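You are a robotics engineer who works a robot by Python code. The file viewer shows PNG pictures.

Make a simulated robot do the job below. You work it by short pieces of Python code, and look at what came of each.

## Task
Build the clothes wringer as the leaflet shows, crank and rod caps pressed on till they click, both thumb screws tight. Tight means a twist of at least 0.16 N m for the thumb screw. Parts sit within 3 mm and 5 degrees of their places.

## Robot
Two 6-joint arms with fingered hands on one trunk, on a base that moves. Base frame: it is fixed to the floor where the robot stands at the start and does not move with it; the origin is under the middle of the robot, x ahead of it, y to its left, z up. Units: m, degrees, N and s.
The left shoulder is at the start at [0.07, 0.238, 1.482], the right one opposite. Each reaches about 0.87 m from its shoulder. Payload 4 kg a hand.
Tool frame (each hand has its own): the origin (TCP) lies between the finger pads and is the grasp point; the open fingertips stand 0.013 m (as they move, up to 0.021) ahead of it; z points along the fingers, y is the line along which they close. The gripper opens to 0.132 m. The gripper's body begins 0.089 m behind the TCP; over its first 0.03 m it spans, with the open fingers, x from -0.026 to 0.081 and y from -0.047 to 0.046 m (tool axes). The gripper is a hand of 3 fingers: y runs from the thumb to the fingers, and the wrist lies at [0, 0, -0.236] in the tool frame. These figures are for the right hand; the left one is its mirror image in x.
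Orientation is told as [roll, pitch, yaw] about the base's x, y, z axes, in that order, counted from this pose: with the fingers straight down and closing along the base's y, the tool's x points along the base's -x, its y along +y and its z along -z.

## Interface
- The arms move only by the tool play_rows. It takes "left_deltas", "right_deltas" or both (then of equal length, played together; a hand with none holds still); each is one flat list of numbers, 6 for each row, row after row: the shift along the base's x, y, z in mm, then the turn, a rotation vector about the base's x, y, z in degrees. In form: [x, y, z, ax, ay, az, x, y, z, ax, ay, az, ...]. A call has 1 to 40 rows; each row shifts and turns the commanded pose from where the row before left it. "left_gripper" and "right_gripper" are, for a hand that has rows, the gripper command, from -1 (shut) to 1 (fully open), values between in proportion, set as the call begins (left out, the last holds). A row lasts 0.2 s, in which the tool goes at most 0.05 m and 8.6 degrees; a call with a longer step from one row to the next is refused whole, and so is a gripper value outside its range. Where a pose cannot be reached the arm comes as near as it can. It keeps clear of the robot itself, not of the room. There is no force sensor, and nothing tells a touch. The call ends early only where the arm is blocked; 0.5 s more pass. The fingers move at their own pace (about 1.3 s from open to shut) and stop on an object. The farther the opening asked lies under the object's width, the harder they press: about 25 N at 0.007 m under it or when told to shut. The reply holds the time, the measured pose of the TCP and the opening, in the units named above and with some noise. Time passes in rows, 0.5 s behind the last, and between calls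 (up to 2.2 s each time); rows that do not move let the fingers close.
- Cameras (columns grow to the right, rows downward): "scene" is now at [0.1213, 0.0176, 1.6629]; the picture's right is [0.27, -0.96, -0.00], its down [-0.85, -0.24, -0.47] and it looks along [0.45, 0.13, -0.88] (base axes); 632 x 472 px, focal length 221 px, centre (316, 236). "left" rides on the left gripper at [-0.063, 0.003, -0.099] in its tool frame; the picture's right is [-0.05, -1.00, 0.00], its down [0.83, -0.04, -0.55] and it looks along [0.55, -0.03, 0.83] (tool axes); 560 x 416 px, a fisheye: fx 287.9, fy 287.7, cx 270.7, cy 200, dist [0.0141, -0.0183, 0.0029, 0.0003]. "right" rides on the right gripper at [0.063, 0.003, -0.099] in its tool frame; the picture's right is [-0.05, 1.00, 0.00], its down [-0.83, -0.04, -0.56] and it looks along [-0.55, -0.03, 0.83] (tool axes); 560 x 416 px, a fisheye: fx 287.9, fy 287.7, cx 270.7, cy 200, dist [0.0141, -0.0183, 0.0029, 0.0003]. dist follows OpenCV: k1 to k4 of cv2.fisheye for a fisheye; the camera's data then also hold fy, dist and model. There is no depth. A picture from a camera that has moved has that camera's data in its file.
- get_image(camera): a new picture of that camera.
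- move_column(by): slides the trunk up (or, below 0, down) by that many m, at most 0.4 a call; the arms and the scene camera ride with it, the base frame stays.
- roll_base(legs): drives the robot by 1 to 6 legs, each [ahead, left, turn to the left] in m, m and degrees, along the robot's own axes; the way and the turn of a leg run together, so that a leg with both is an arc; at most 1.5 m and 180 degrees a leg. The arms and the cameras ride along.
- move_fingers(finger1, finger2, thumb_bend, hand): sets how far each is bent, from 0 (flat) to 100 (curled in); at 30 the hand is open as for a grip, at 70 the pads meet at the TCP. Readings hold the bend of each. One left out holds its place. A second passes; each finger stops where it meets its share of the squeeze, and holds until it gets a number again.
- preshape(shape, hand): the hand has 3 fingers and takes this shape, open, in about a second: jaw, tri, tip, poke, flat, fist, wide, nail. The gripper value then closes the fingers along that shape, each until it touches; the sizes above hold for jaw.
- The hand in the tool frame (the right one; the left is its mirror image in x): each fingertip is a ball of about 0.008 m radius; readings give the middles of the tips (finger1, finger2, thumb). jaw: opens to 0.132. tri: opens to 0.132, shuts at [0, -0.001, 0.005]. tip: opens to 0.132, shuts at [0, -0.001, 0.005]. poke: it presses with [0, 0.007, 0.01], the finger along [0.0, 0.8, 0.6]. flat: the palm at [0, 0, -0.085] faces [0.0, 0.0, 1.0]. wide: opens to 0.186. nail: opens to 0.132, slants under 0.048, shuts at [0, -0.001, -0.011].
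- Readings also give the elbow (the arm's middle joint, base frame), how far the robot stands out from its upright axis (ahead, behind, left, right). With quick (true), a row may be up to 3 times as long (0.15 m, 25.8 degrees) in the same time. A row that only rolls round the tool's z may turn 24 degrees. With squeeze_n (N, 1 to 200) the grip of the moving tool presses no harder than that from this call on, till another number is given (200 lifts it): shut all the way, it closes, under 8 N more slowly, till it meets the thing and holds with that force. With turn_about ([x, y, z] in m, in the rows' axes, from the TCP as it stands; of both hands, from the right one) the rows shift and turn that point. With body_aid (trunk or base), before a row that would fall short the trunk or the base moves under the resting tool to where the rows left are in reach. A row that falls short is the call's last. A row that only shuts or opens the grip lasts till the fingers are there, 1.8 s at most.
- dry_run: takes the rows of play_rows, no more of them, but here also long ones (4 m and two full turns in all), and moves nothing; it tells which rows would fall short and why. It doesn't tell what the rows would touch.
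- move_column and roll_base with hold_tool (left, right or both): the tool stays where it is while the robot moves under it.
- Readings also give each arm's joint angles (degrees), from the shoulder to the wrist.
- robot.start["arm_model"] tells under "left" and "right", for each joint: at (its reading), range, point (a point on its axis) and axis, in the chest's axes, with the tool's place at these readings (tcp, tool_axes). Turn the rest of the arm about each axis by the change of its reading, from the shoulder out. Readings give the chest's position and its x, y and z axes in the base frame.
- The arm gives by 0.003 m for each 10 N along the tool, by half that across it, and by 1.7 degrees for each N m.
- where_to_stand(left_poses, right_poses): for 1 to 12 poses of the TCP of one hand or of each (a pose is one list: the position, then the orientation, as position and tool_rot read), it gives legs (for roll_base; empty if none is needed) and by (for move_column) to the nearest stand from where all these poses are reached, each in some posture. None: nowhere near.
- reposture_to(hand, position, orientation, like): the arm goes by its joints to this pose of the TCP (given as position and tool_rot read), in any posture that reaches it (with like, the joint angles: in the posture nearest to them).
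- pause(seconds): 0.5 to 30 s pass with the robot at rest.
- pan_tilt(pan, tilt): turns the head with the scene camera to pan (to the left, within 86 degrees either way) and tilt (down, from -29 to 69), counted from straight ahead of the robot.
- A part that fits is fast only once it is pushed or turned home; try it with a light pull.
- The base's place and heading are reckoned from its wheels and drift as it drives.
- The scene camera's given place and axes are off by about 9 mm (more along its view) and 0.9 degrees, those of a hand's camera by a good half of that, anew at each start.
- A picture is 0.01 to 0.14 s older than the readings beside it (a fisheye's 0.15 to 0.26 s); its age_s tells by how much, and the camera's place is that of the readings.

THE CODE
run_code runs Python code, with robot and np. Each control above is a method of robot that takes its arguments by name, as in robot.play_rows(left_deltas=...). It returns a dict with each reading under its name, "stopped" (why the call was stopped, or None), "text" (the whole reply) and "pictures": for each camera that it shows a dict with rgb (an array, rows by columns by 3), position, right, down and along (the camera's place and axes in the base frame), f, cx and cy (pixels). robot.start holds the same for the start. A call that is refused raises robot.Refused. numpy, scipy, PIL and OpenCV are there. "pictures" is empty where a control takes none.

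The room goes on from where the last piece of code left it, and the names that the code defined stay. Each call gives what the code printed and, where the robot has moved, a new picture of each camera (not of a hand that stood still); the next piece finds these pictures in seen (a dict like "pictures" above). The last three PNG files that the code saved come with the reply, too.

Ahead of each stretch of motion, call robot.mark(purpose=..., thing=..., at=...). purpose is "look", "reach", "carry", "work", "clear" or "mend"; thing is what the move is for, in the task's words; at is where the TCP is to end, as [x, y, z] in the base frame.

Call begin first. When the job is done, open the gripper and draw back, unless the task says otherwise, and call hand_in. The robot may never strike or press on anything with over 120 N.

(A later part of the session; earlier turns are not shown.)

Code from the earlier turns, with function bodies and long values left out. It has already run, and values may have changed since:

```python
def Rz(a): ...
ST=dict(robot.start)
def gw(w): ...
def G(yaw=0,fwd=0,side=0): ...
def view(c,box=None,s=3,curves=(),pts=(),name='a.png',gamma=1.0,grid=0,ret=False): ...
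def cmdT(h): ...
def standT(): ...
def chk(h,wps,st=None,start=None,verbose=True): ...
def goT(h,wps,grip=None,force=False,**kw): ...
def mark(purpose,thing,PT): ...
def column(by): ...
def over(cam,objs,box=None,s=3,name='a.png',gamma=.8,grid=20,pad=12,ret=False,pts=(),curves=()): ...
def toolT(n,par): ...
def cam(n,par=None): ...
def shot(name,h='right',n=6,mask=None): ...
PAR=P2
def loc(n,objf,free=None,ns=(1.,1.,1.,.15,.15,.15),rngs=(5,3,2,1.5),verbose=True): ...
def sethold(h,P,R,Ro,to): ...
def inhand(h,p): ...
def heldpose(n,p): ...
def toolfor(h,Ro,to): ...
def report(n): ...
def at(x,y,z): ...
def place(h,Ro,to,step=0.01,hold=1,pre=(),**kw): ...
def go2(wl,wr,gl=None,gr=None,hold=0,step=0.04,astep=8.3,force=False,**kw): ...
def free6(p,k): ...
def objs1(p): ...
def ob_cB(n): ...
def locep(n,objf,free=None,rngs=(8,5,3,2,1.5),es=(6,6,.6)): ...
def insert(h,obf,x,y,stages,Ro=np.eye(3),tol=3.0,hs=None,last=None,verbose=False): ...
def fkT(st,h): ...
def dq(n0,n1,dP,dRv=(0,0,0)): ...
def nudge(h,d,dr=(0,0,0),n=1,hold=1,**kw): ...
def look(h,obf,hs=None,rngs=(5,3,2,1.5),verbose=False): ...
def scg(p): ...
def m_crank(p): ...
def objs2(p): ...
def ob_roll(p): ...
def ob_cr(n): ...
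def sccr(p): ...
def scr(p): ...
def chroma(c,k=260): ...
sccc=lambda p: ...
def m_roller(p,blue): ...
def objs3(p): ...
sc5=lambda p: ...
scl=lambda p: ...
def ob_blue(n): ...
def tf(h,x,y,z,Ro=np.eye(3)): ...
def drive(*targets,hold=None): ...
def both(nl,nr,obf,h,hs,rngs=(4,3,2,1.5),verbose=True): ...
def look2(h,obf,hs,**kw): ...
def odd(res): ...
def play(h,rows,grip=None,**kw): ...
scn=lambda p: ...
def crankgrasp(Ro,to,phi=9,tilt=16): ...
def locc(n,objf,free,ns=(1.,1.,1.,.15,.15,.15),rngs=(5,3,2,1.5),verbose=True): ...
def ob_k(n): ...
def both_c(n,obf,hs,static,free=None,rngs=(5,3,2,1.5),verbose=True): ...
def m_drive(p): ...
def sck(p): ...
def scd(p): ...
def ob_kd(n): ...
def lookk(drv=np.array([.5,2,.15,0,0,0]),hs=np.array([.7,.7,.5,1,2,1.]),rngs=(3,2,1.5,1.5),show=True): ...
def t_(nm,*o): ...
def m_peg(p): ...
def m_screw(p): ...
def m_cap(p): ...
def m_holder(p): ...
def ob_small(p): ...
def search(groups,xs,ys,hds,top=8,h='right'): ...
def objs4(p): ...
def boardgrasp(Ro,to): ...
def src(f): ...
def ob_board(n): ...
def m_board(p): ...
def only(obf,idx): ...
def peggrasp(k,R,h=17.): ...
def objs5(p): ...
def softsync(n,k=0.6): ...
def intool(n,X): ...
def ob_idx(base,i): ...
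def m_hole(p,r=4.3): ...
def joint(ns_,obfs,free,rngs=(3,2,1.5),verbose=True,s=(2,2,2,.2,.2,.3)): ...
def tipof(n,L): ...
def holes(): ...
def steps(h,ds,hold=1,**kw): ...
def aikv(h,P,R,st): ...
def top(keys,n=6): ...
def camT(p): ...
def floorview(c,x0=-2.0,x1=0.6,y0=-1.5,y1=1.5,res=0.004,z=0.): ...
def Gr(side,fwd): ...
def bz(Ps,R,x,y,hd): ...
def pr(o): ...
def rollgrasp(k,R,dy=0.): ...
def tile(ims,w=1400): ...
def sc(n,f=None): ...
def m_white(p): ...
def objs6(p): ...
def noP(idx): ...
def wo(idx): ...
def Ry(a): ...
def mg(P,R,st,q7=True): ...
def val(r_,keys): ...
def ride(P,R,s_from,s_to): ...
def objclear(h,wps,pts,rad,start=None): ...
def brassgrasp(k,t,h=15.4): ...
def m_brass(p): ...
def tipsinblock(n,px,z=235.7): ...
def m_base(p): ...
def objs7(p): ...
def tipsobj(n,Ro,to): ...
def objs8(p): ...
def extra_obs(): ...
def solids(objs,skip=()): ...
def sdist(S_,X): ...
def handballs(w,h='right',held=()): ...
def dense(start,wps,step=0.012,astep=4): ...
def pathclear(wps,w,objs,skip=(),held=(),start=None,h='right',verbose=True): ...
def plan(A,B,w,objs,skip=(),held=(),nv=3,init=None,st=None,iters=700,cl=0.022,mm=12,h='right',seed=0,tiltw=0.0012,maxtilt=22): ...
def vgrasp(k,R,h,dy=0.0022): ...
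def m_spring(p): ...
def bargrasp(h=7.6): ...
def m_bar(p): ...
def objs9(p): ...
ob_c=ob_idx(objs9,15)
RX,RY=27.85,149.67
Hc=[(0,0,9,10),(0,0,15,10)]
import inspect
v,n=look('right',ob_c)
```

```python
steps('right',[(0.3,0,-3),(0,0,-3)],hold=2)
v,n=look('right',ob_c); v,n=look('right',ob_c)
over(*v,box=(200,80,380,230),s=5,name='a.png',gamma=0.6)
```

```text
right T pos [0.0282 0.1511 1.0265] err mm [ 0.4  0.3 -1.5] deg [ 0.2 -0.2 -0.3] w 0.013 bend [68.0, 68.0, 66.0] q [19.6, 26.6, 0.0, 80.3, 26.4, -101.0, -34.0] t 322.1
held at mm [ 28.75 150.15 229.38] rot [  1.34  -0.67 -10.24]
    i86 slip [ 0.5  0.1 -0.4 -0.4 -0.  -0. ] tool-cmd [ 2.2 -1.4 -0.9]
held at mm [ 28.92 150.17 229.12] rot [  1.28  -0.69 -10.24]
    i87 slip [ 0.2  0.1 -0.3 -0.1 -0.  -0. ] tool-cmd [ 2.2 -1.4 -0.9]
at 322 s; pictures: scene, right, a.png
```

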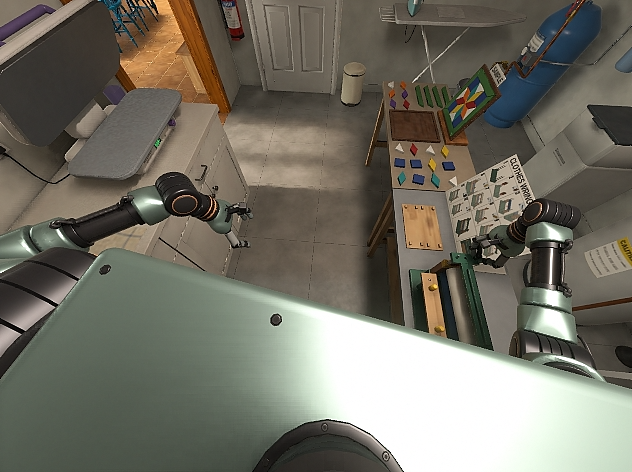

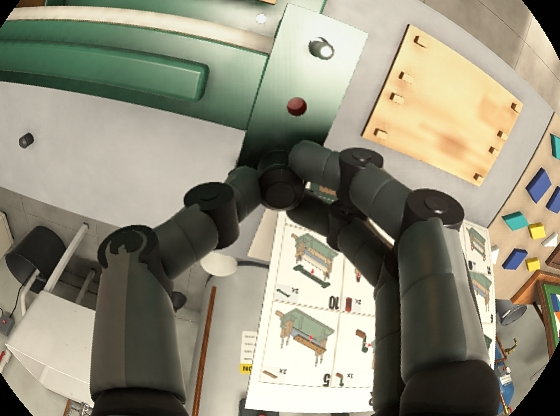

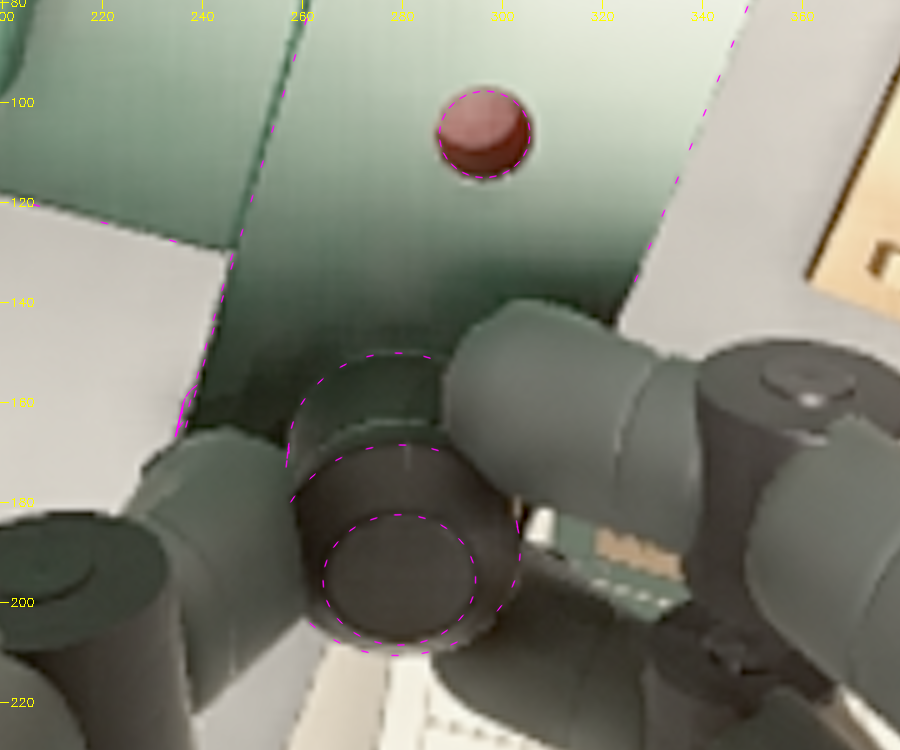

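```python
mark('work','rod cap',at(RX,RY,240))
steps('right',[(-0.3,0,-2),(0,0,-2.5),(0,0,-2.5),(0,0,-2)],hold=2,squeeze_n=25,grip=-1)
v,n=look('right',ob_c); v,n=look('right',ob_c)
over(*v,box=(200,80,380,230),s=5,name='a.png',gamma=0.6)
```

```text
right T pos [0.0282 0.1515 1.0212] err mm [0.7 0.7 2.2] deg [ 0.2 -0.2 -0.3] w 0.0116 bend [69.0, 70.0, 67.0] q [19.4, 26.3, 0.0, 79.3, 26.1, -99.9, -34.4] t 323.4
held at mm [ 28.78 150.75 224.15] rot [  1.12  -0.43 -10.21]
    i88 slip [ 0.1  0.2  1.5 -0.3  0.3  0. ] tool-cmd [ 2.2 -1.   1.7]
held at mm [ 28.47 150.62 224.54] rot [  0.86  -0.21 -10.2 ]
    i89 slip [-0.3 -0.2  0.4 -0.3  0.2  0. ] tool-cmd [ 2.2 -1.   1.7]
at 323 s; pictures: scene, right, a.png
```

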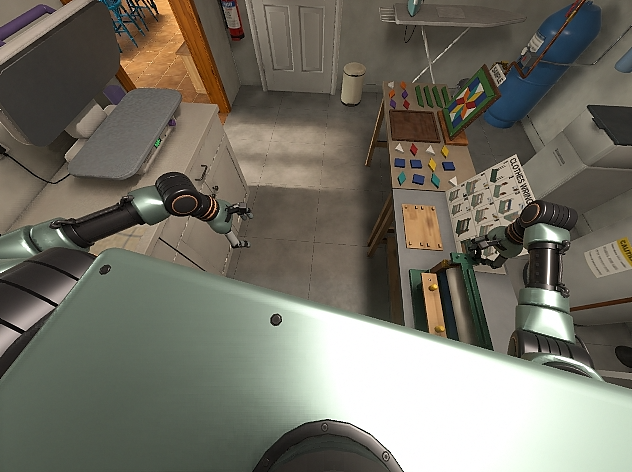

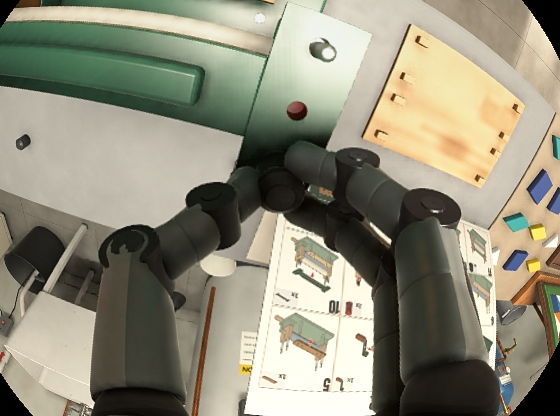

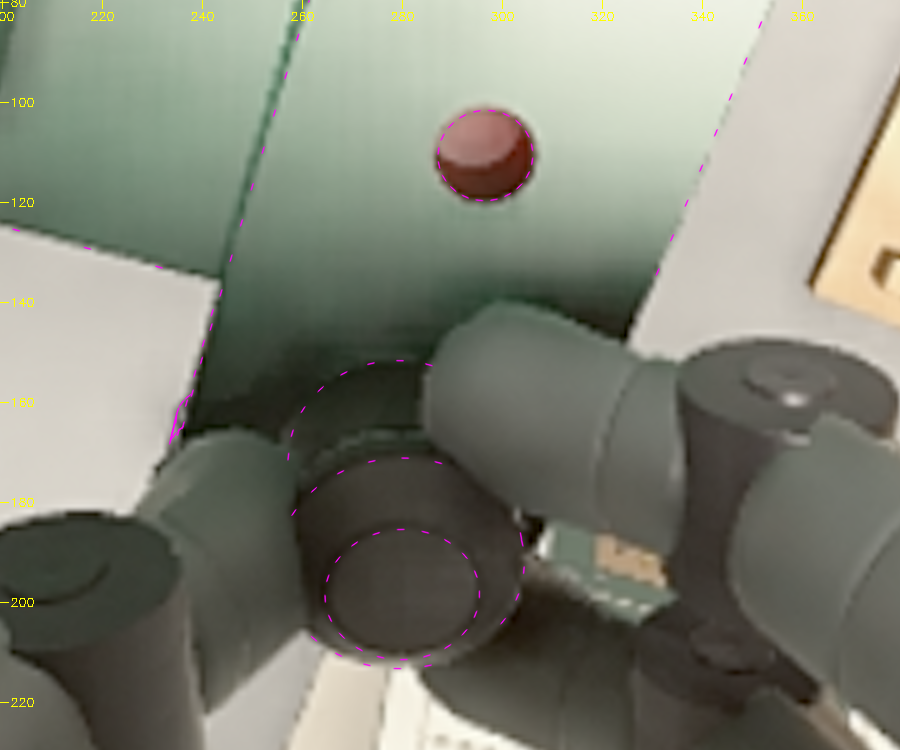

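```python
steps('right',[(0,0,-1.8),(0,0,-1.7)],hold=2)
v,n=look('right',ob_c); v,n=look('right',ob_c)
over(*v,box=(200,80,380,230),s=5,name='a.png',gamma=0.5)
```

```text
right T pos [0.0275 0.1509 1.0186] err mm [-0.   0.1  3.1] deg [-0.  -0.3 -0.3] w 0.0116 bend [69.0, 70.0, 67.0] q [19.8, 26.0, 0.0, 78.5, 25.6, -99.6, -34.7] t 324.3
held at mm [ 28.15 150.51 223.4 ] rot [  0.46   0.06 -10.2 ]
    i90 slip [-0.3 -0.1  0.9 -0.3  0.3  0. ] tool-cmd [ 2.1 -1.1  3.2]
held at mm [ 27.86 150.35 223.82] rot [  0.22   0.15 -10.2 ]
    i91 slip [-0.3 -0.2  0.4 -0.3  0.1  0. ] tool-cmd [ 2.1 -1.1  3.3]
at 324 s; pictures: scene, a.png
```

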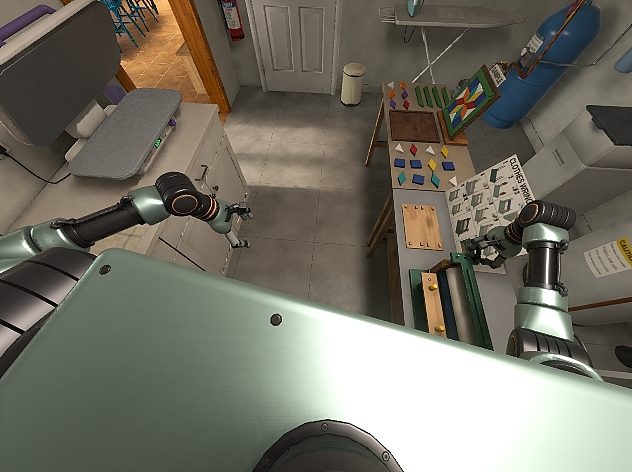

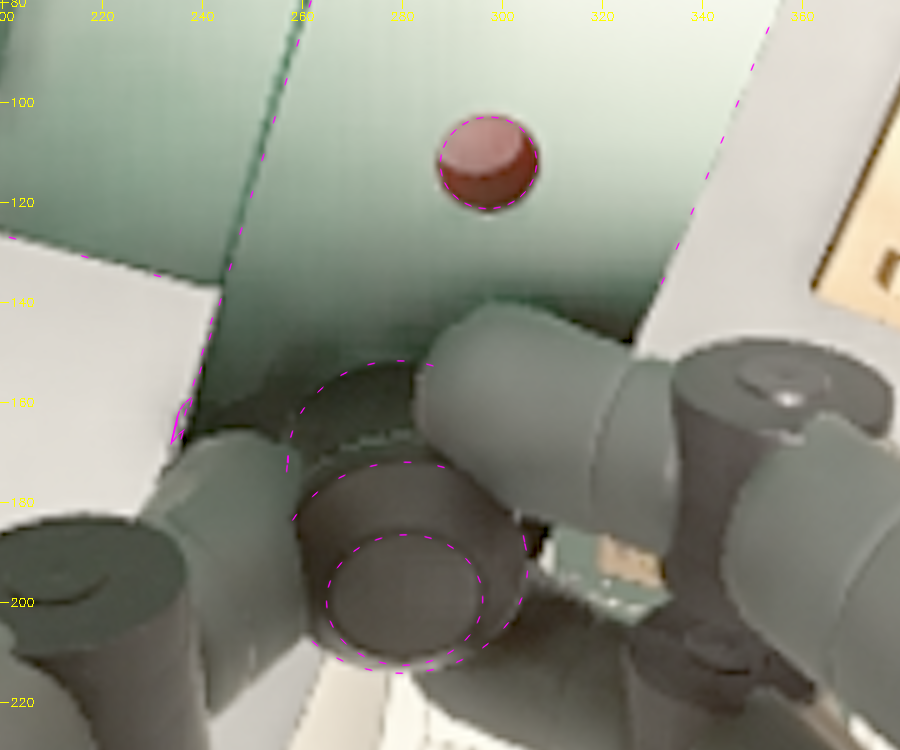

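```python
steps('right',[(0,0,-1.3),(0,0,-1.2)],hold=2)
v,n=look('right',ob_c); v,n=look('right',ob_c)
over(*v,box=(200,80,380,230),s=5,name='a.png',gamma=0.5)
```

```text
right T pos [0.0274 0.1511 1.0182] err mm [-0.1  0.3  5.2] deg [ 0.1 -0.4 -0.3] w 0.0117 bend [69.0, 70.0, 66.0] q [19.8, 25.9, 0.0, 78.3, 25.4, -99.4, -34.8] t 325.2
held at mm [ 28.18 150.27 223.44] rot [  0.14   0.2  -10.2 ]
    i92 slip [ 0.4 -0.2 -0.1 -0.2  0.2  0. ] tool-cmd [ 2.1 -1.   5.5]
held at mm [ 28.25 150.22 223.32] rot [ -0.05   0.13 -10.2 ]
    i93 slip [ 0.1 -0.  -0.1 -0.2 -0.1  0. ] tool-cmd [ 2.1 -1.   5.4]
at 325 s; pictures: scene, a.png
```

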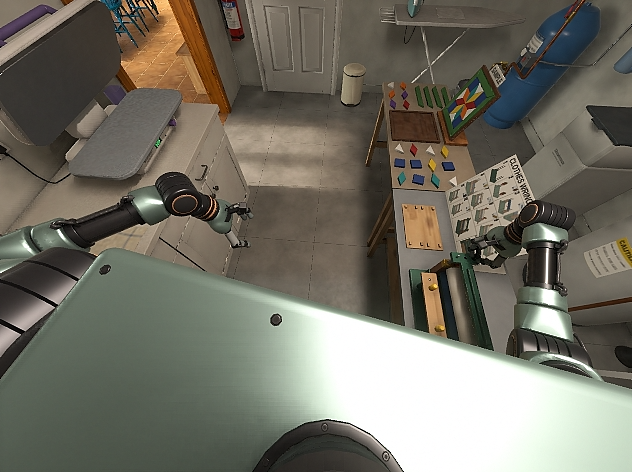

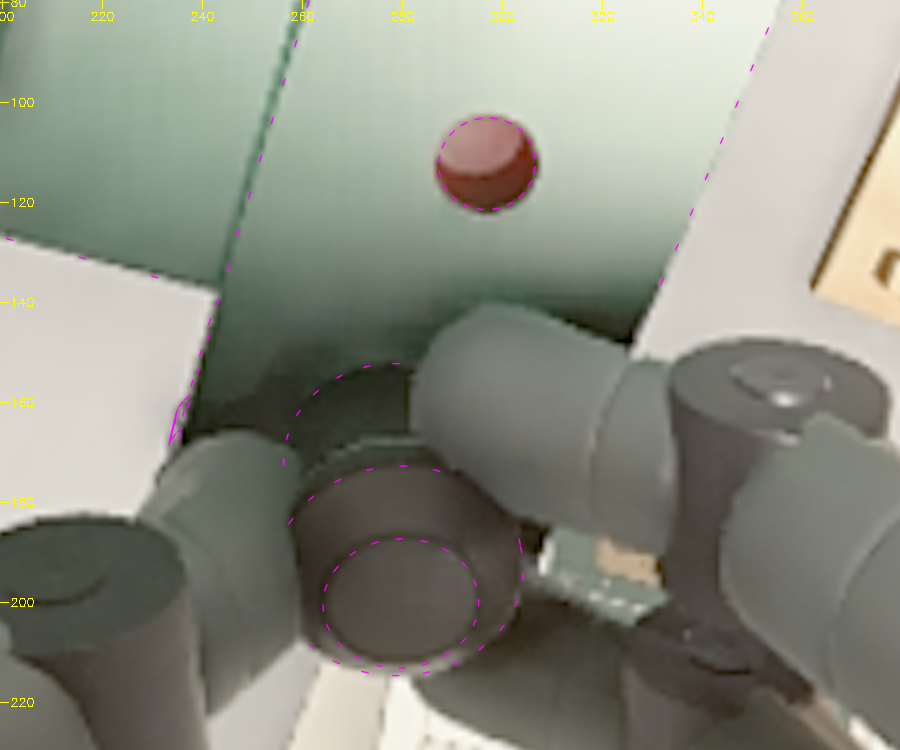

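```python
steps('right',[(0,0,3),(0,0,3),(0,0,3),(0,0,2)],hold=2)
v,n=look('right',ob_c); v,n=look('right',ob_c)
over(*v,box=(200,80,380,230),s=5,name='a.png',gamma=0.5)
```

```text
right T pos [0.0284 0.1513 1.0203] err mm [ 0.9  0.6 -3.7] deg [ 0.  -0.  -0.2] w 0.0113 bend [69.0, 70.0, 67.0] q [19.3, 26.4, 0.0, 79.6, 26.3, -100.1, -34.3] t 326.5
held at mm [ 27.83 149.89 224.07] rot [ -0.57   0.88 -10.25]
    i94 slip [-0.6 -0.  -0.7 -0.2  0.4  0. ] tool-cmd [ 2.4 -1.4 -4.2]
held at mm [ 27.87 149.89 223.94] rot [ -0.62   0.99 -10.25]
    i95 slip [ 0.   0.  -0.1 -0.1  0.1  0. ] tool-cmd [ 2.4 -1.4 -4.2]
at 327 s; pictures: scene, a.png
```

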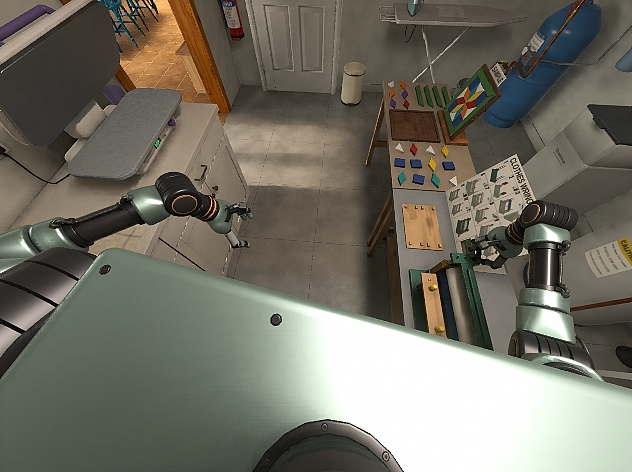

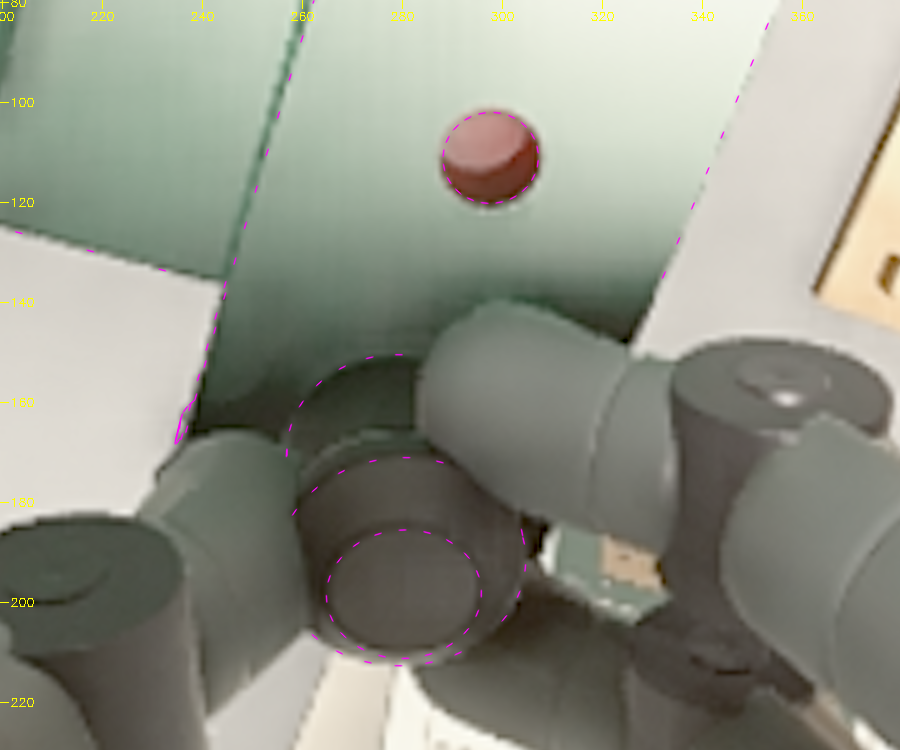

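```python
print(standT(), ST['trunk travel left (down, up)'])
```

```text
(np.float64(-0.468164261197691), np.float64(-0.2749199116464758), np.float64(79.81272212539959), 1.4920000000000002) [-0.937, 0.003]
at 327 s; pictures: none, as the robot has not moved
```

```python
st=standT(); stl=(*st[:3],st[3]-0.135)
for yaw in (20,40,50,60,75,90):
    R=G(yaw); P,_=vgrasp('cap1',R,14.5)
    print(yaw,'pick',round(mg(P,R,stl),1),'hover',round(mg(P+[0,0,.028],R,stl),1),'place',[round(mg(at(-RX,RY,z),R,st),1) for z in (232,262,280)],
      'clear %.1f'%(1000*pathclear([(P,R)],0.045,objs9(PAR),skip=(14,),start=(P+[0,0,.2],R),verbose=False)))
print(len(objs9(PAR)))
```

```text
20 pick 11.9 hover 19.4 place [np.float64(12.7), np.float64(8.0), np.float64(5.3)] clear -13.4
40 pick 11.3 hover 19.5 place [np.float64(12.7), np.float64(8.0), np.float64(5.3)] clear -6.5
50 pick 11.0 hover 19.5 place [np.float64(12.7), np.float64(8.0), np.float64(5.3)] clear 0.0
60 pick 10.7 hover 19.5 place [np.float64(12.7), np.float64(8.0), np.float64(5.3)] clear 5.4
75 pick 10.2 hover 19.5 place [np.float64(12.7), np.float64(8.0), np.float64(5.3)] clear 6.2
90 pick 9.8 hover 19.5 place [np.float64(12.7), np.float64(8.0), np.float64(5.3)] clear 6.2
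21
at 327 s; pictures: none, as the robot has not moved
```

```python
PAR['cap2']=np.array([RX,RY,223.,0,0,0])
R1=G(80); P1,_=vgrasp('cap1',R1,14.5); H1=P1+[0,0,0.028+0.135]
c0=cmdT('right'); A=(at(29,150,264),c0[1])
print('lift',pathclear([A],0.04,objs9(PAR),skip=(15,),start=(toolT('i95',PAR))))
wp=plan(A,(H1,R1),0.04,objs9(PAR),nv=2,init=[(70,146,268),(125,140,235)],iters=300,mm=6,maxtilt=10)
chk('right',[A]+wp); pathclear(wp,0.04,objs9(PAR),start=A)
```

```text
clearance 9.6 mm: ball 5 vs obj 6 at [ 30. 150. 244.]
lift 0.009625061375241837
cost 0.49 length 0.170 turn 60 clear 0.0155 margin 11.6
[[ 74. 148. 279.  -1.  -0.  -2.]
 [117. 144. 242.   0.  -0.   6.]]
rows 10 min margin 11.6 at row 0 [  21.   27.   81.   27. -103.  -34.] end q [  33.   31.   43.   26.  -81. -112.] rod clearance 0.158 max joint step 12
clearance 15.5 mm: ball 5 vs obj 15 at [ 44. 149. 269.]
at 327 s; pictures: none, as the robot has not moved
```

```python
mark('clear','rod cap',A[0])
steps('right',[(0,0,-2.5)],hold=2,grip=gw(0.042))
mark('reach','rod cap',P1)
goT('right',[(A[0],A[1],0.015)]+wp,hold=0)
column(-0.135)
shot('c4'); v=loc('c4',objs9,{'cap1':(np.array([4,4,.01,.01,.01,.01]),PAR['cap1'].copy())}); print(PAR['cap1'])
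over(*v,s=2,name='a.png')
```

```text
right T pos [0.0292 0.1508 1.0211] err mm [ 1.7  0.  -0.4] deg [ 0.1 -0.2 -0.3] w 0.041 bend [59.0, 59.0, 57.0] q [19.6, 26.3, 0.0, 79.4, 26.0, -100.1, -34.4] t 327.6
rows 11 min margin 11.6 at row 1 [  21.   27.   81.   27. -103.  -34.] end q [  33.   31.   43.   26.  -81. -112.] rod clearance 0.156 max joint step 12
right T pos [0.1437 0.1429 0.9646] err mm [-0.6 -0.9  0.9] deg [0.  0.2 0. ] w 0.0409 bend [58.0, 58.0, 58.0] q [30.9, 31.4, 0.0, 46.0, 27.1, -81.9, -111.5] t 330.4
column -0.135 -0.135
left T pos [-0.7083  0.142   0.9663] err mm [-4.2 -2.1  2.3] deg [ 0.3 -0.1  0.1] w 0.0732 bend [48.0, 48.0, 48.0] q [-25.3, 69.1, 0.0, 130.1, 61.9, -62.8, 56.7] t 332.6
right T pos [0.144  0.1432 0.8292] err mm [-0.3 -0.5  0.5] deg [ 0.   0.2 -0.1] w 0.0409 bend [58.0, 58.0, 58.0] q [31.2, 31.3, 0.0, 45.5, 26.9, -81.7, -111.5] t 332.6
edges n:median px ['117:0.28']
   n_c4 [ 0.83  0.01 -0.01  0.03 -0.01 -0.01] +- [0.33 0.4  0.41 0.13 0.13 0.13]
   cap1 [141.87 143.53  -0.    -0.     0.     0.  ] +- [0.34 0.37 0.01 0.01 0.01 0.01]
[141.8719 143.5302  -0.      -0.       0.0001   0.    ]
at 333 s; pictures: scene, right, left, a.png
```

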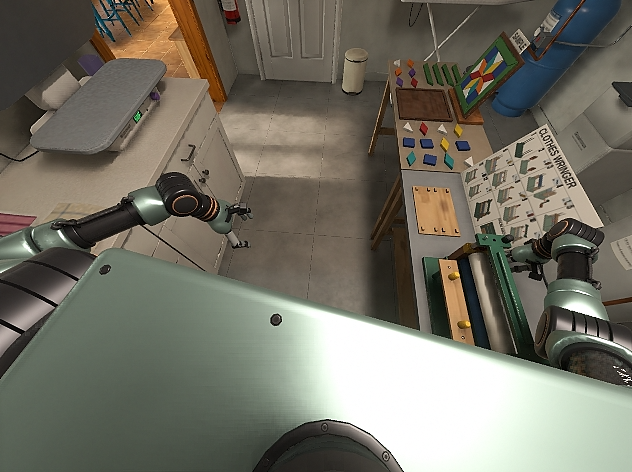

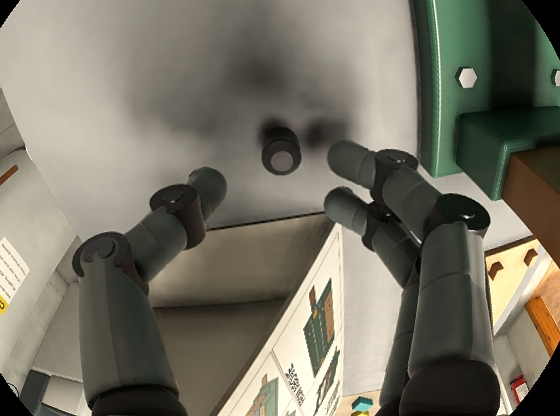

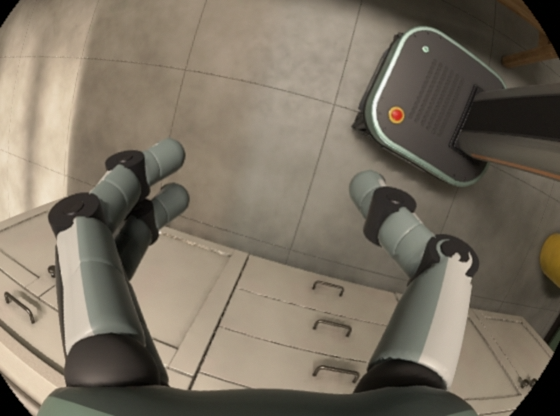

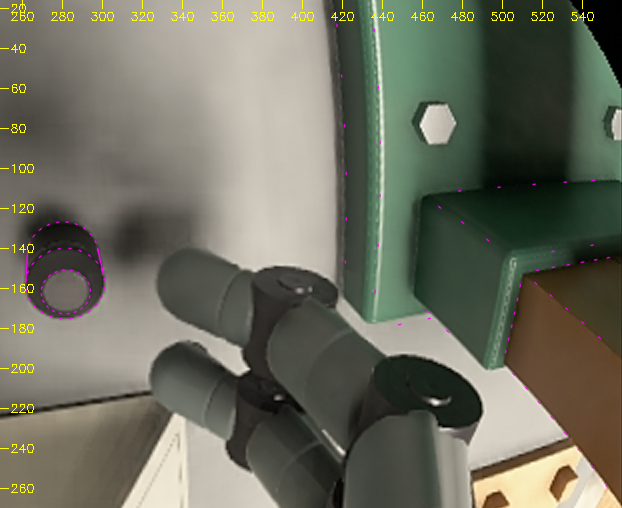

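```python
over(*v,box=(250,115,315,185),s=12,name='a.png',gamma=0.45,grid=10)
view(cam('c4',PAR),box=(250,115,315,185),s=12,name='b.png',gamma=0.45)
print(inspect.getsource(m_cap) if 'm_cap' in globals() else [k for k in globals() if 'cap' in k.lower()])
print(intool('c4',at(*PAR['cap1'][:2],14.5)))
```

```text
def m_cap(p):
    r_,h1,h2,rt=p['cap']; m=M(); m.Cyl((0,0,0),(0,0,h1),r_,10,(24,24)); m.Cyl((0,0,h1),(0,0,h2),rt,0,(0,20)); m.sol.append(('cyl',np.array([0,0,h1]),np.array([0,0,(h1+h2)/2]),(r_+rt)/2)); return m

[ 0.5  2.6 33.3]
at 333 s; pictures: a.png, b.png
```

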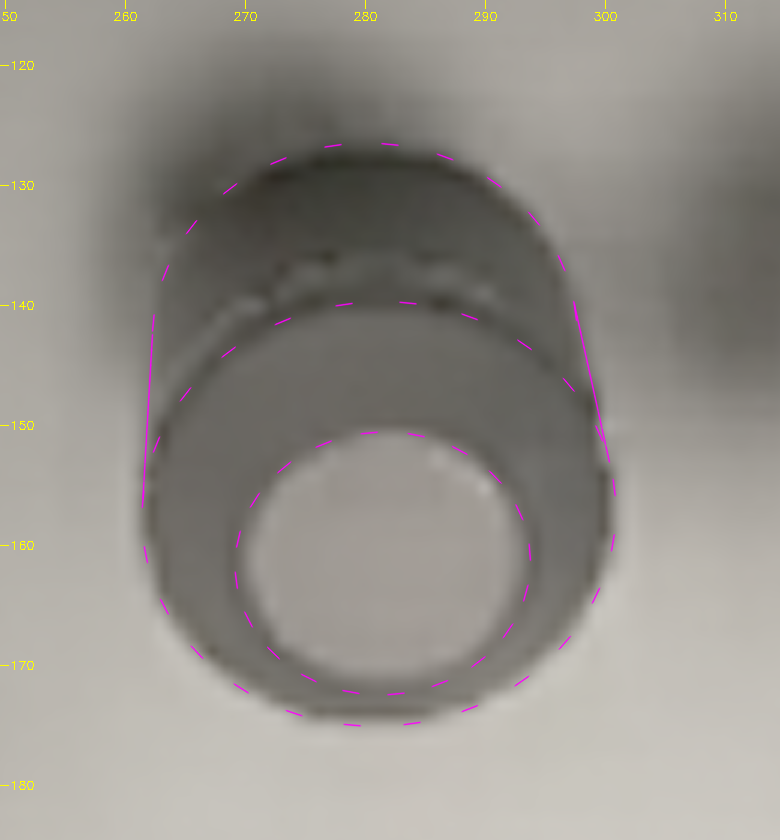

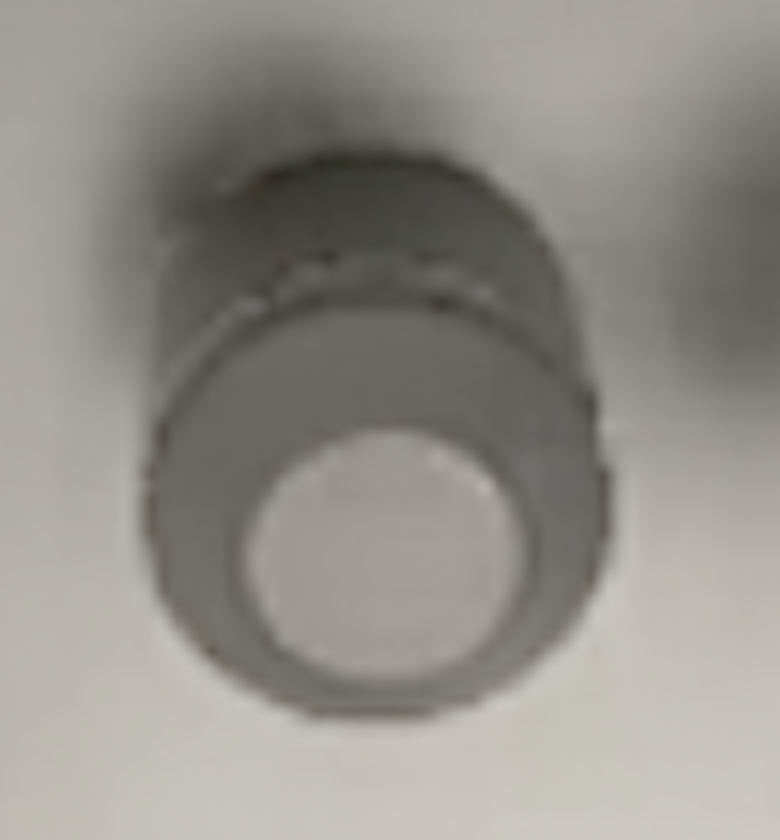

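```python
softsync('c4',0.7)
P1,_=vgrasp('cap1',R1,15.0)
goT('right',[(P1,R1,0.015)],hold=2)
shot('c5'); v=loc('c5',objs9,{'cap1':(np.array([.5,.5,.01,.01,.01,.01]),PAR['cap1'].copy())})
print(intool('c5',at(*PAR['cap1'][:2],15)))
over(*v,box=(170,90,400,260),s=4,name='a.png')
```

```text
softsync [ 0.3 -0.2  0.3] [ 0.08  0.14 -0.08]
rows 2 min margin 10.8 at row 1 [  36.   29.   33.   24.  -74. -115.] end q [  36.   29.   33.   24.  -74. -115.] rod clearance 0.054 max joint step 6
right T pos [0.1428 0.1419 0.8011] err mm [-1.3 -1.2 -0.1] deg [ 0.   0.2 -0.1] w 0.0409 bend [58.0, 58.0, 58.0] q [33.8, 29.6, 0.0, 36.8, 25.3, -75.6, -114.1] t 333.4
edges n:median px ['98:0.19']
   n_c5 [ 0.03 -0.85 -1.05  0.02  0.03 -0.01] +- [0.23 0.35 0.27 0.13 0.13 0.12]
   cap1 [141.82 143.8    0.    -0.     0.     0.  ] +- [0.25 0.33 0.01 0.01 0.01 0.01]
[-2.2  1.9  3.4]
at 333 s; pictures: scene, right, a.png
```

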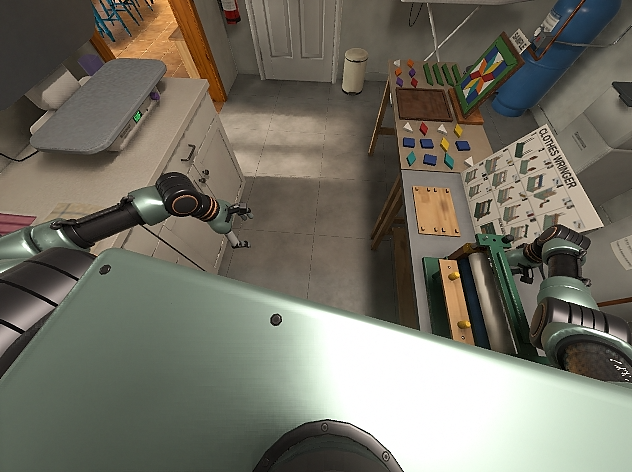

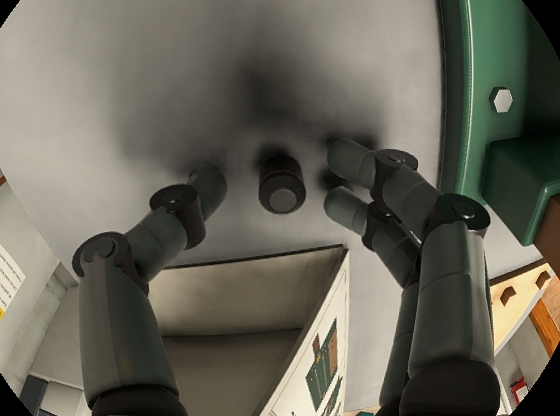

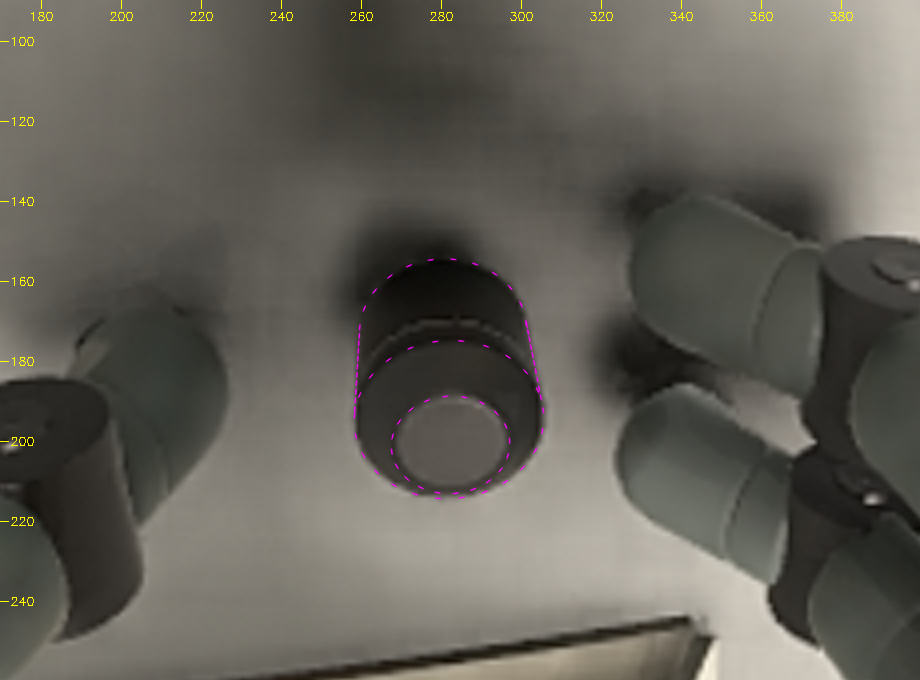

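```python
steps('right',[(0.2,1.3,1.2)],hold=3,grip=-1,squeeze_n=12)
shot('c6'); v=loc('c6',objs9,{'cap1':(np.array([2,2,.1,1.,1.,.01]),PAR['cap1'].copy())})
print(intool('c6',at(*PAR['cap1'][:2],15)))
over(*v,box=(170,90,400,260),s=4,name='a.png')
```

```text
right T pos [0.1433 0.1434 0.803 ] err mm [-0.9 -1.   0.6] deg [ 0.   0.2 -0.1] w 0.0122 bend [66.0, 65.0, 67.0] q [34.2, 29.6, 0.0, 36.4, 25.2, -75.7, -114.2] t 334.7
edges n:median px ['79:0.27']
   n_c6 [ 0.7  -0.48 -0.94  0.04 -0.04  0.04] +- [0.33 0.47 0.37 0.14 0.14 0.13]
   cap1 [141.93 143.72  -0.    -0.2    0.07  -0.  ] +- [0.41 0.48 0.1  0.65 0.56 0.01]
[-0.5  2.2  5.2]
at 335 s; pictures: scene, right, a.png
```

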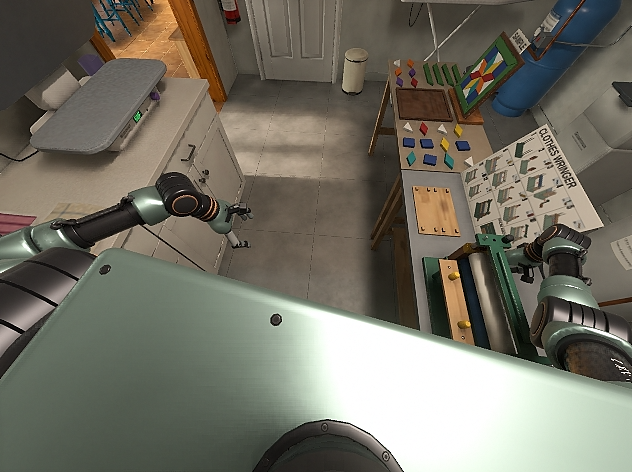

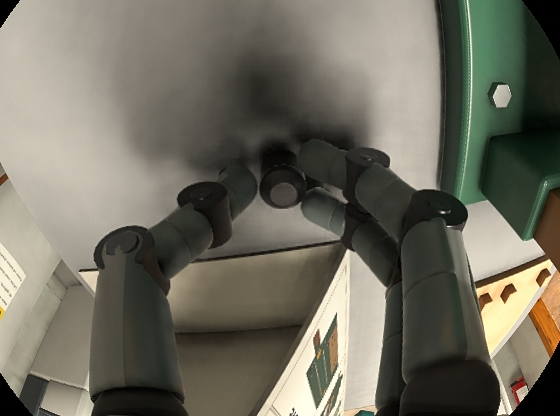

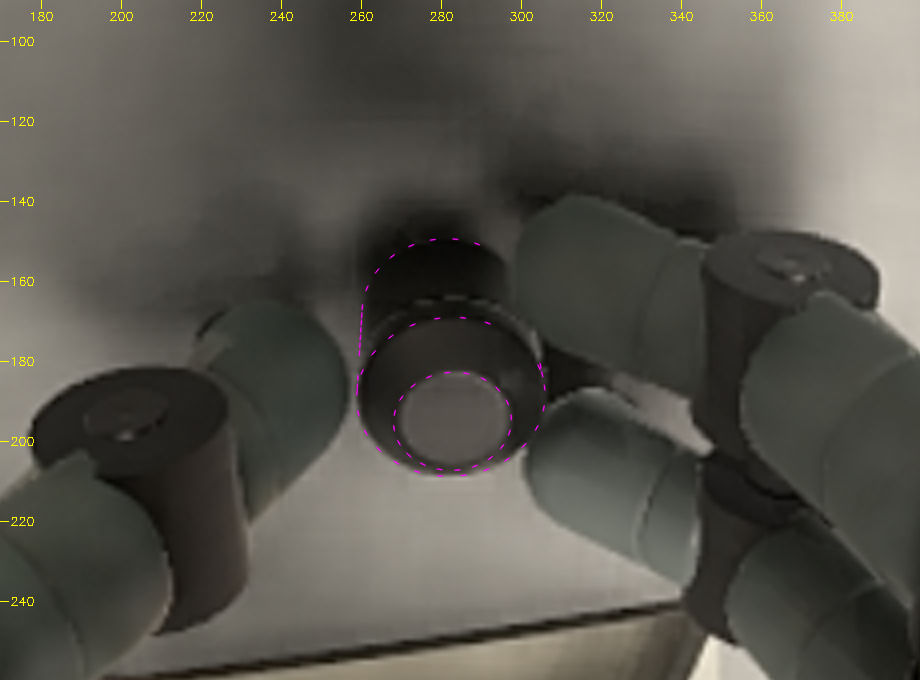

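```python
shot('c7'); v=loc('c7',objs9,{'cap1':(np.array([2,2,.1,1.,1.,.01]),PAR['cap1'].copy())})
print(intool('c7',at(*PAR['cap1'][:2],15)), ST['right_grip_width'], ST['right_bend'], ST['time'])
over(*v,box=(170,90,400,260),s=4,name='a.png')
print(Hc)
```

```text
edges n:median px ['80:0.26']
   n_c7 [ 0.7  -0.47 -0.95  0.04 -0.04  0.04] +- [0.31 0.46 0.34 0.14 0.14 0.13]
   cap1 [141.9  143.7   -0.01  -0.34   0.12  -0.  ] +- [0.39 0.48 0.1  0.66 0.56 0.01]
[-0.5  2.2  5.2] 0.0122 [66.0, 65.0, 67.0] 334.7
[(0, 0, 9, 10), (0, 0, 15, 10)]
at 335 s; pictures: a.png
```

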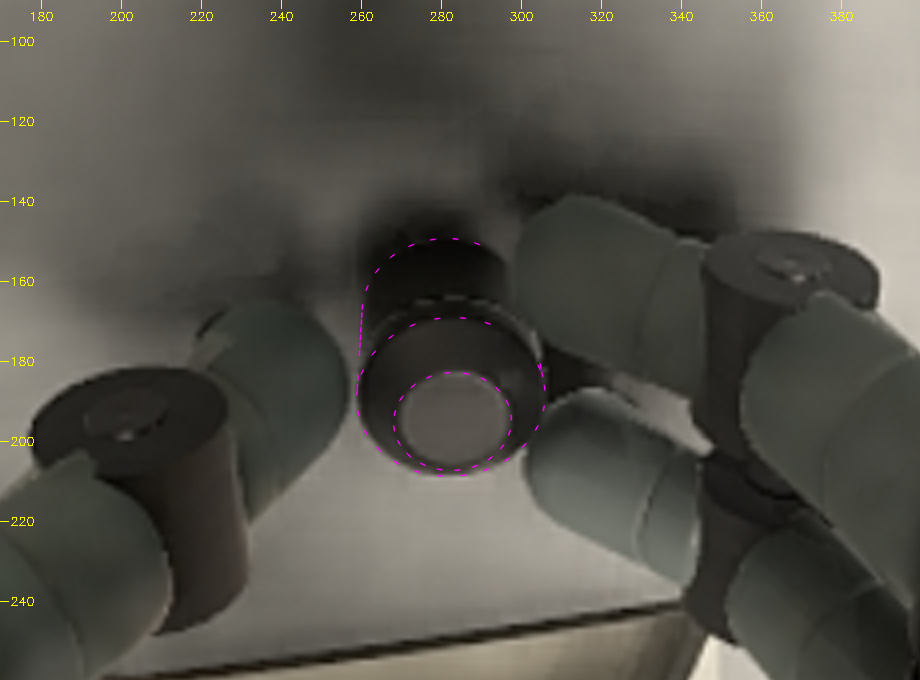

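```python
sethold('right',*toolT('c7',PAR),*free6(PAR,'cap1')); ob_c=ob_idx(objs9,14)
mark('carry','rod cap',at(-RX,RY,242))
column(0.135)
B=tf('right',-RX,RY,247,Rz(-55))
wp=plan(cmdT('right'),B,0.02,objs9(PAR),skip=(14,),held=Hc,nv=3,init=[(115,140,240),(60,145,285),(0,150,285)],iters=500,mm=6,maxtilt=10,cl=0.016)
chk('right',wp); pathclear(wp,0.02,objs9(PAR),skip=(14,),held=Hc)
v,n=look('right',ob_c); over(*v,s=2,name='a.png')
```

```text
column 0.135 0.135
left T pos [-0.7086  0.1416  1.0987] err mm [-4.6 -2.5 -0.3] deg [ 0.3 -0.1  0.1] w 0.0732 bend [48.0, 48.0, 48.0] q [-25.5, 69.7, 0.0, 130.0, 62.1, -62.4, 56.9] t 336.8
right T pos [0.1439 0.1444 0.9372] err mm [-0.3 -0.1 -0.2] deg [ 0.   0.2 -0.1] w 0.0116 bend [68.0, 66.0, 67.0] q [34.3, 29.5, 0.0, 36.4, 25.1, -75.7, -114.2] t 336.8
cost 0.50 length 0.246 turn 55 clear 0.0123 margin 7.3
[[108. 153. 235.  -1.   1.  -4.]
 [ 55. 167. 281.  -1.   1.  -3.]
 [ 13. 162. 282.  -1.  -0.  -5.]]
rows 10 min margin 7.3 at row 9 [  17.   20.   91.   20. -108.  -35.] end q [  17.   20.   91.   20. -108.  -35.] rod clearance 0.145 max joint step 11
clearance 12.3 mm: ball 26 vs obj 0 at [-27. 147. 267.]
held at mm [141.15 143.01 135.34] rot [-1.04 -0.48  0.1 ]
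    i96 slip [-1.2 -0.   0.7 -0.7 -0.7  0. ] tool-cmd [ 0.2 -2.3 -1.3]
at 337 s; pictures: scene, right, left, a.png
```

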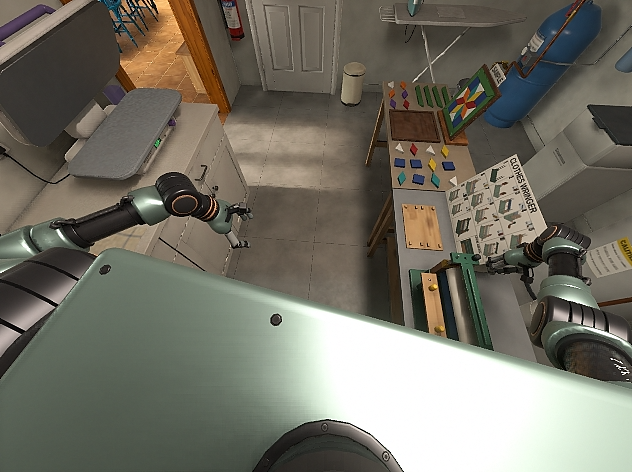

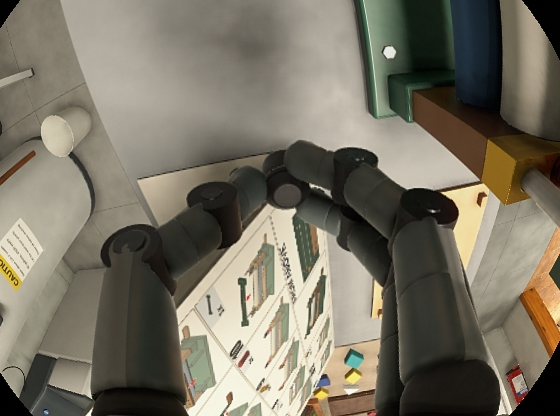

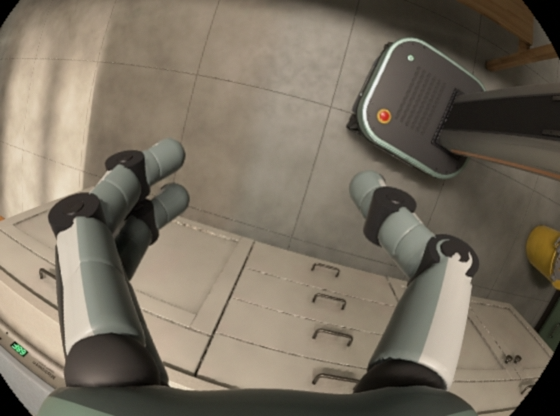

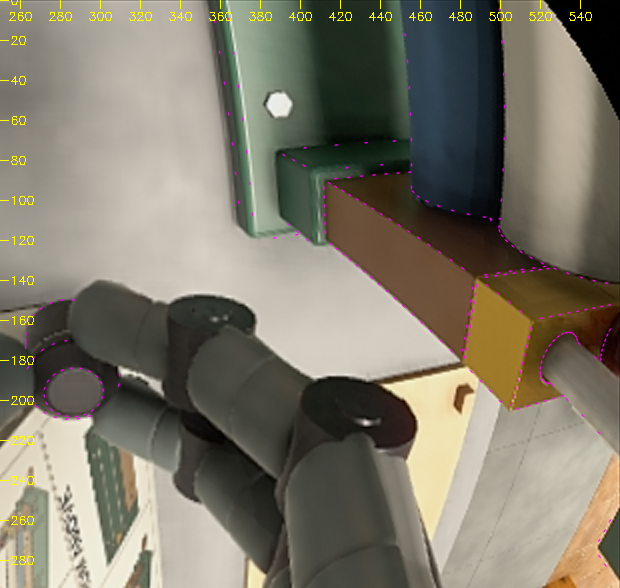

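```python
B=tf('right',-RX,RY,247,Rz(-55))
goT('right',wp[:-1]+[(B[0],B[1],0.02)],hold=2)
v,n=look('right',ob_c); v,n=look('right',ob_c)
over(*v,box=(150,60,420,290),s=4,name='a.png',gamma=0.6)
```

```text
rows 11 min margin 7.8 at row 7 [  23.   24.   83.   22. -107.  -46.] end q [  16.   21.   92.   21. -107.  -34.] rod clearance 0.143 max joint step 11
right T pos [-0.0277  0.1461  1.0466] err mm [-0.9 -0.  -1.1] deg [-0.4  0.1 -0.2] w 0.0118 bend [69.0, 66.0, 67.0] q [15.8, 21.3, 0.0, 92.6, 21.3, -107.3, -34.0] t 339.7
held at mm [-27.02 147.78 246.73] rot [ -1.53  -1.02 -55.03]
    i97 slip [ 0.  -0.5  0.4 -1.  -0.7 -0. ] tool-cmd [ 1.3 -1.4 -0.6]
held at mm [-27.14 147.72 246.82] rot [ -1.88  -1.1  -55.03]
    i98 slip [-0.  -0.1  0.1 -0.4 -0.1 -0. ] tool-cmd [ 1.3 -1.4 -0.6]
at 340 s; pictures: scene, right, a.png
```

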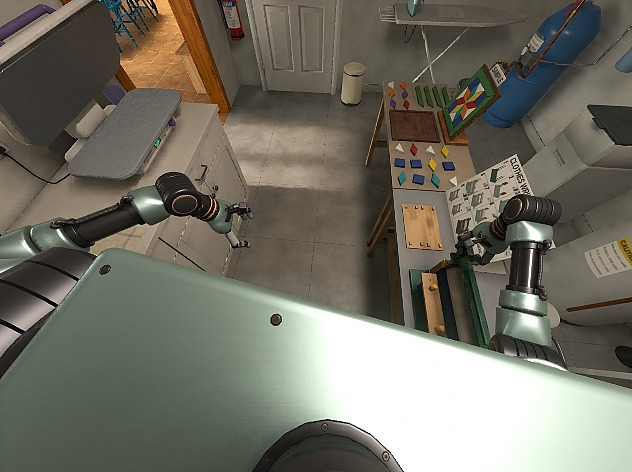

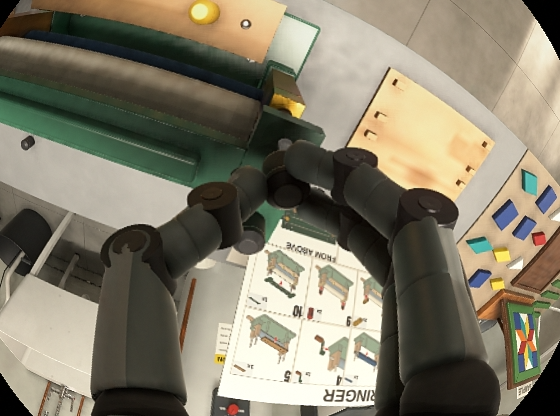

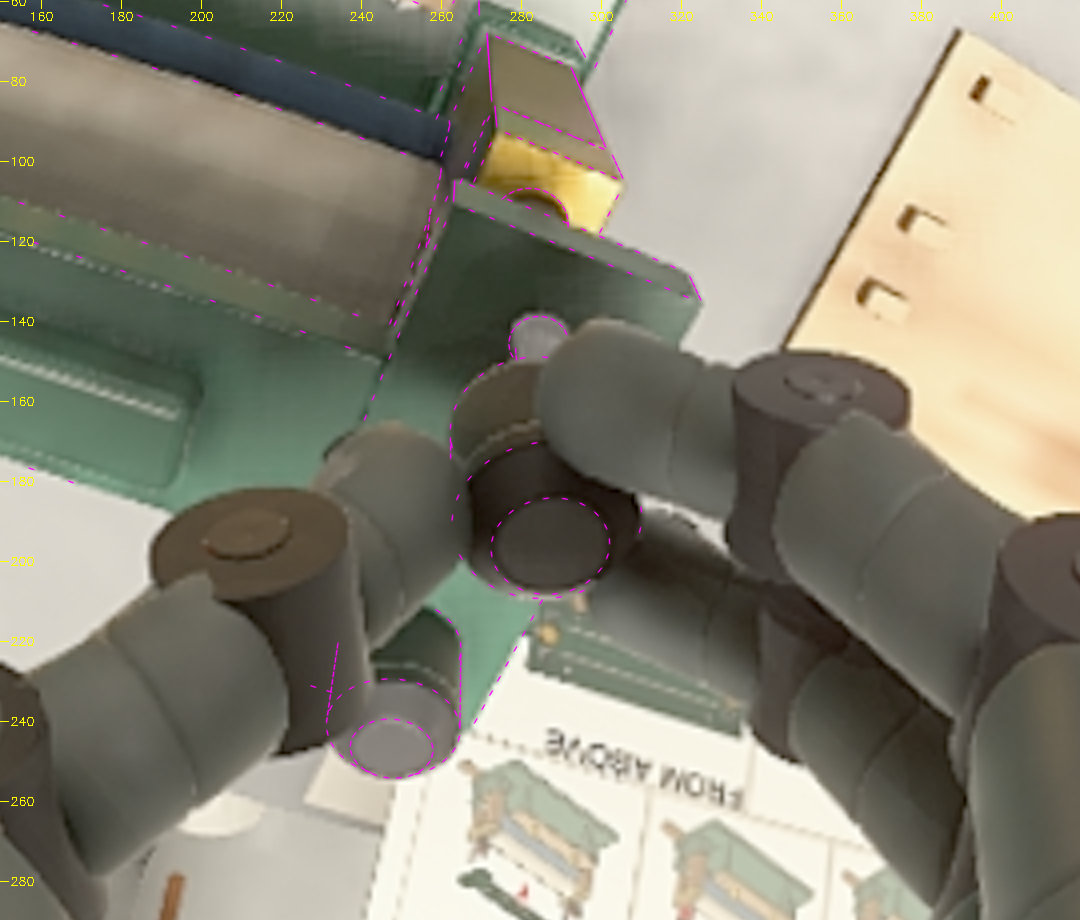

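```python
old=PAR['cap2'].copy()
loc(n,ob_c(n),{'cap2':(np.array([.2,.2,3,.3,.3,.01]),old)}); 
steps('right',[(-0.6,1.6,-4),(0,0,-4)],hold=2)
v,n=look('right',ob_c); v,n=look('right',ob_c)
over(*v,box=(200,100,360,270),s=5,name='a.png',gamma=0.6)
```

```text
edges n:median px ['632:0.25']
   n_i98 [ 1.94 -1.82  1.42 -0.04  0.08  0.07] +- [0.12 0.12 0.25 0.05 0.05 0.03]
   cap2 [ 27.87 149.63 223.83  -0.01   0.    -0.  ] +- [0.19 0.13 0.32 0.27 0.29 0.01]
right T pos [-0.0286  0.1481  1.0385] err mm [-1.2  0.3 -1.2] deg [ 0.1 -0.2 -0.1] w 0.0117 bend [69.0, 66.0, 67.0] q [15.5, 20.6, 0.0, 91.9, 20.2, -105.8, -34.4] t 340.5
held at mm [-28.25 150.68 238.81] rot [ -0.31  -0.14 -54.94]
    i99 slip [ 0.   0.7 -0.4  1.   0.8 -0. ] tool-cmd [ 0.1 -0.6 -0.2]
held at mm [-28.17 150.77 238.83] rot [  0.18   0.03 -54.94]
    i100 slip [-0.   0.1  0.   0.5  0.2  0. ] tool-cmd [ 0.1 -0.6 -0.2]
at 341 s; pictures: scene, right, a.png
```

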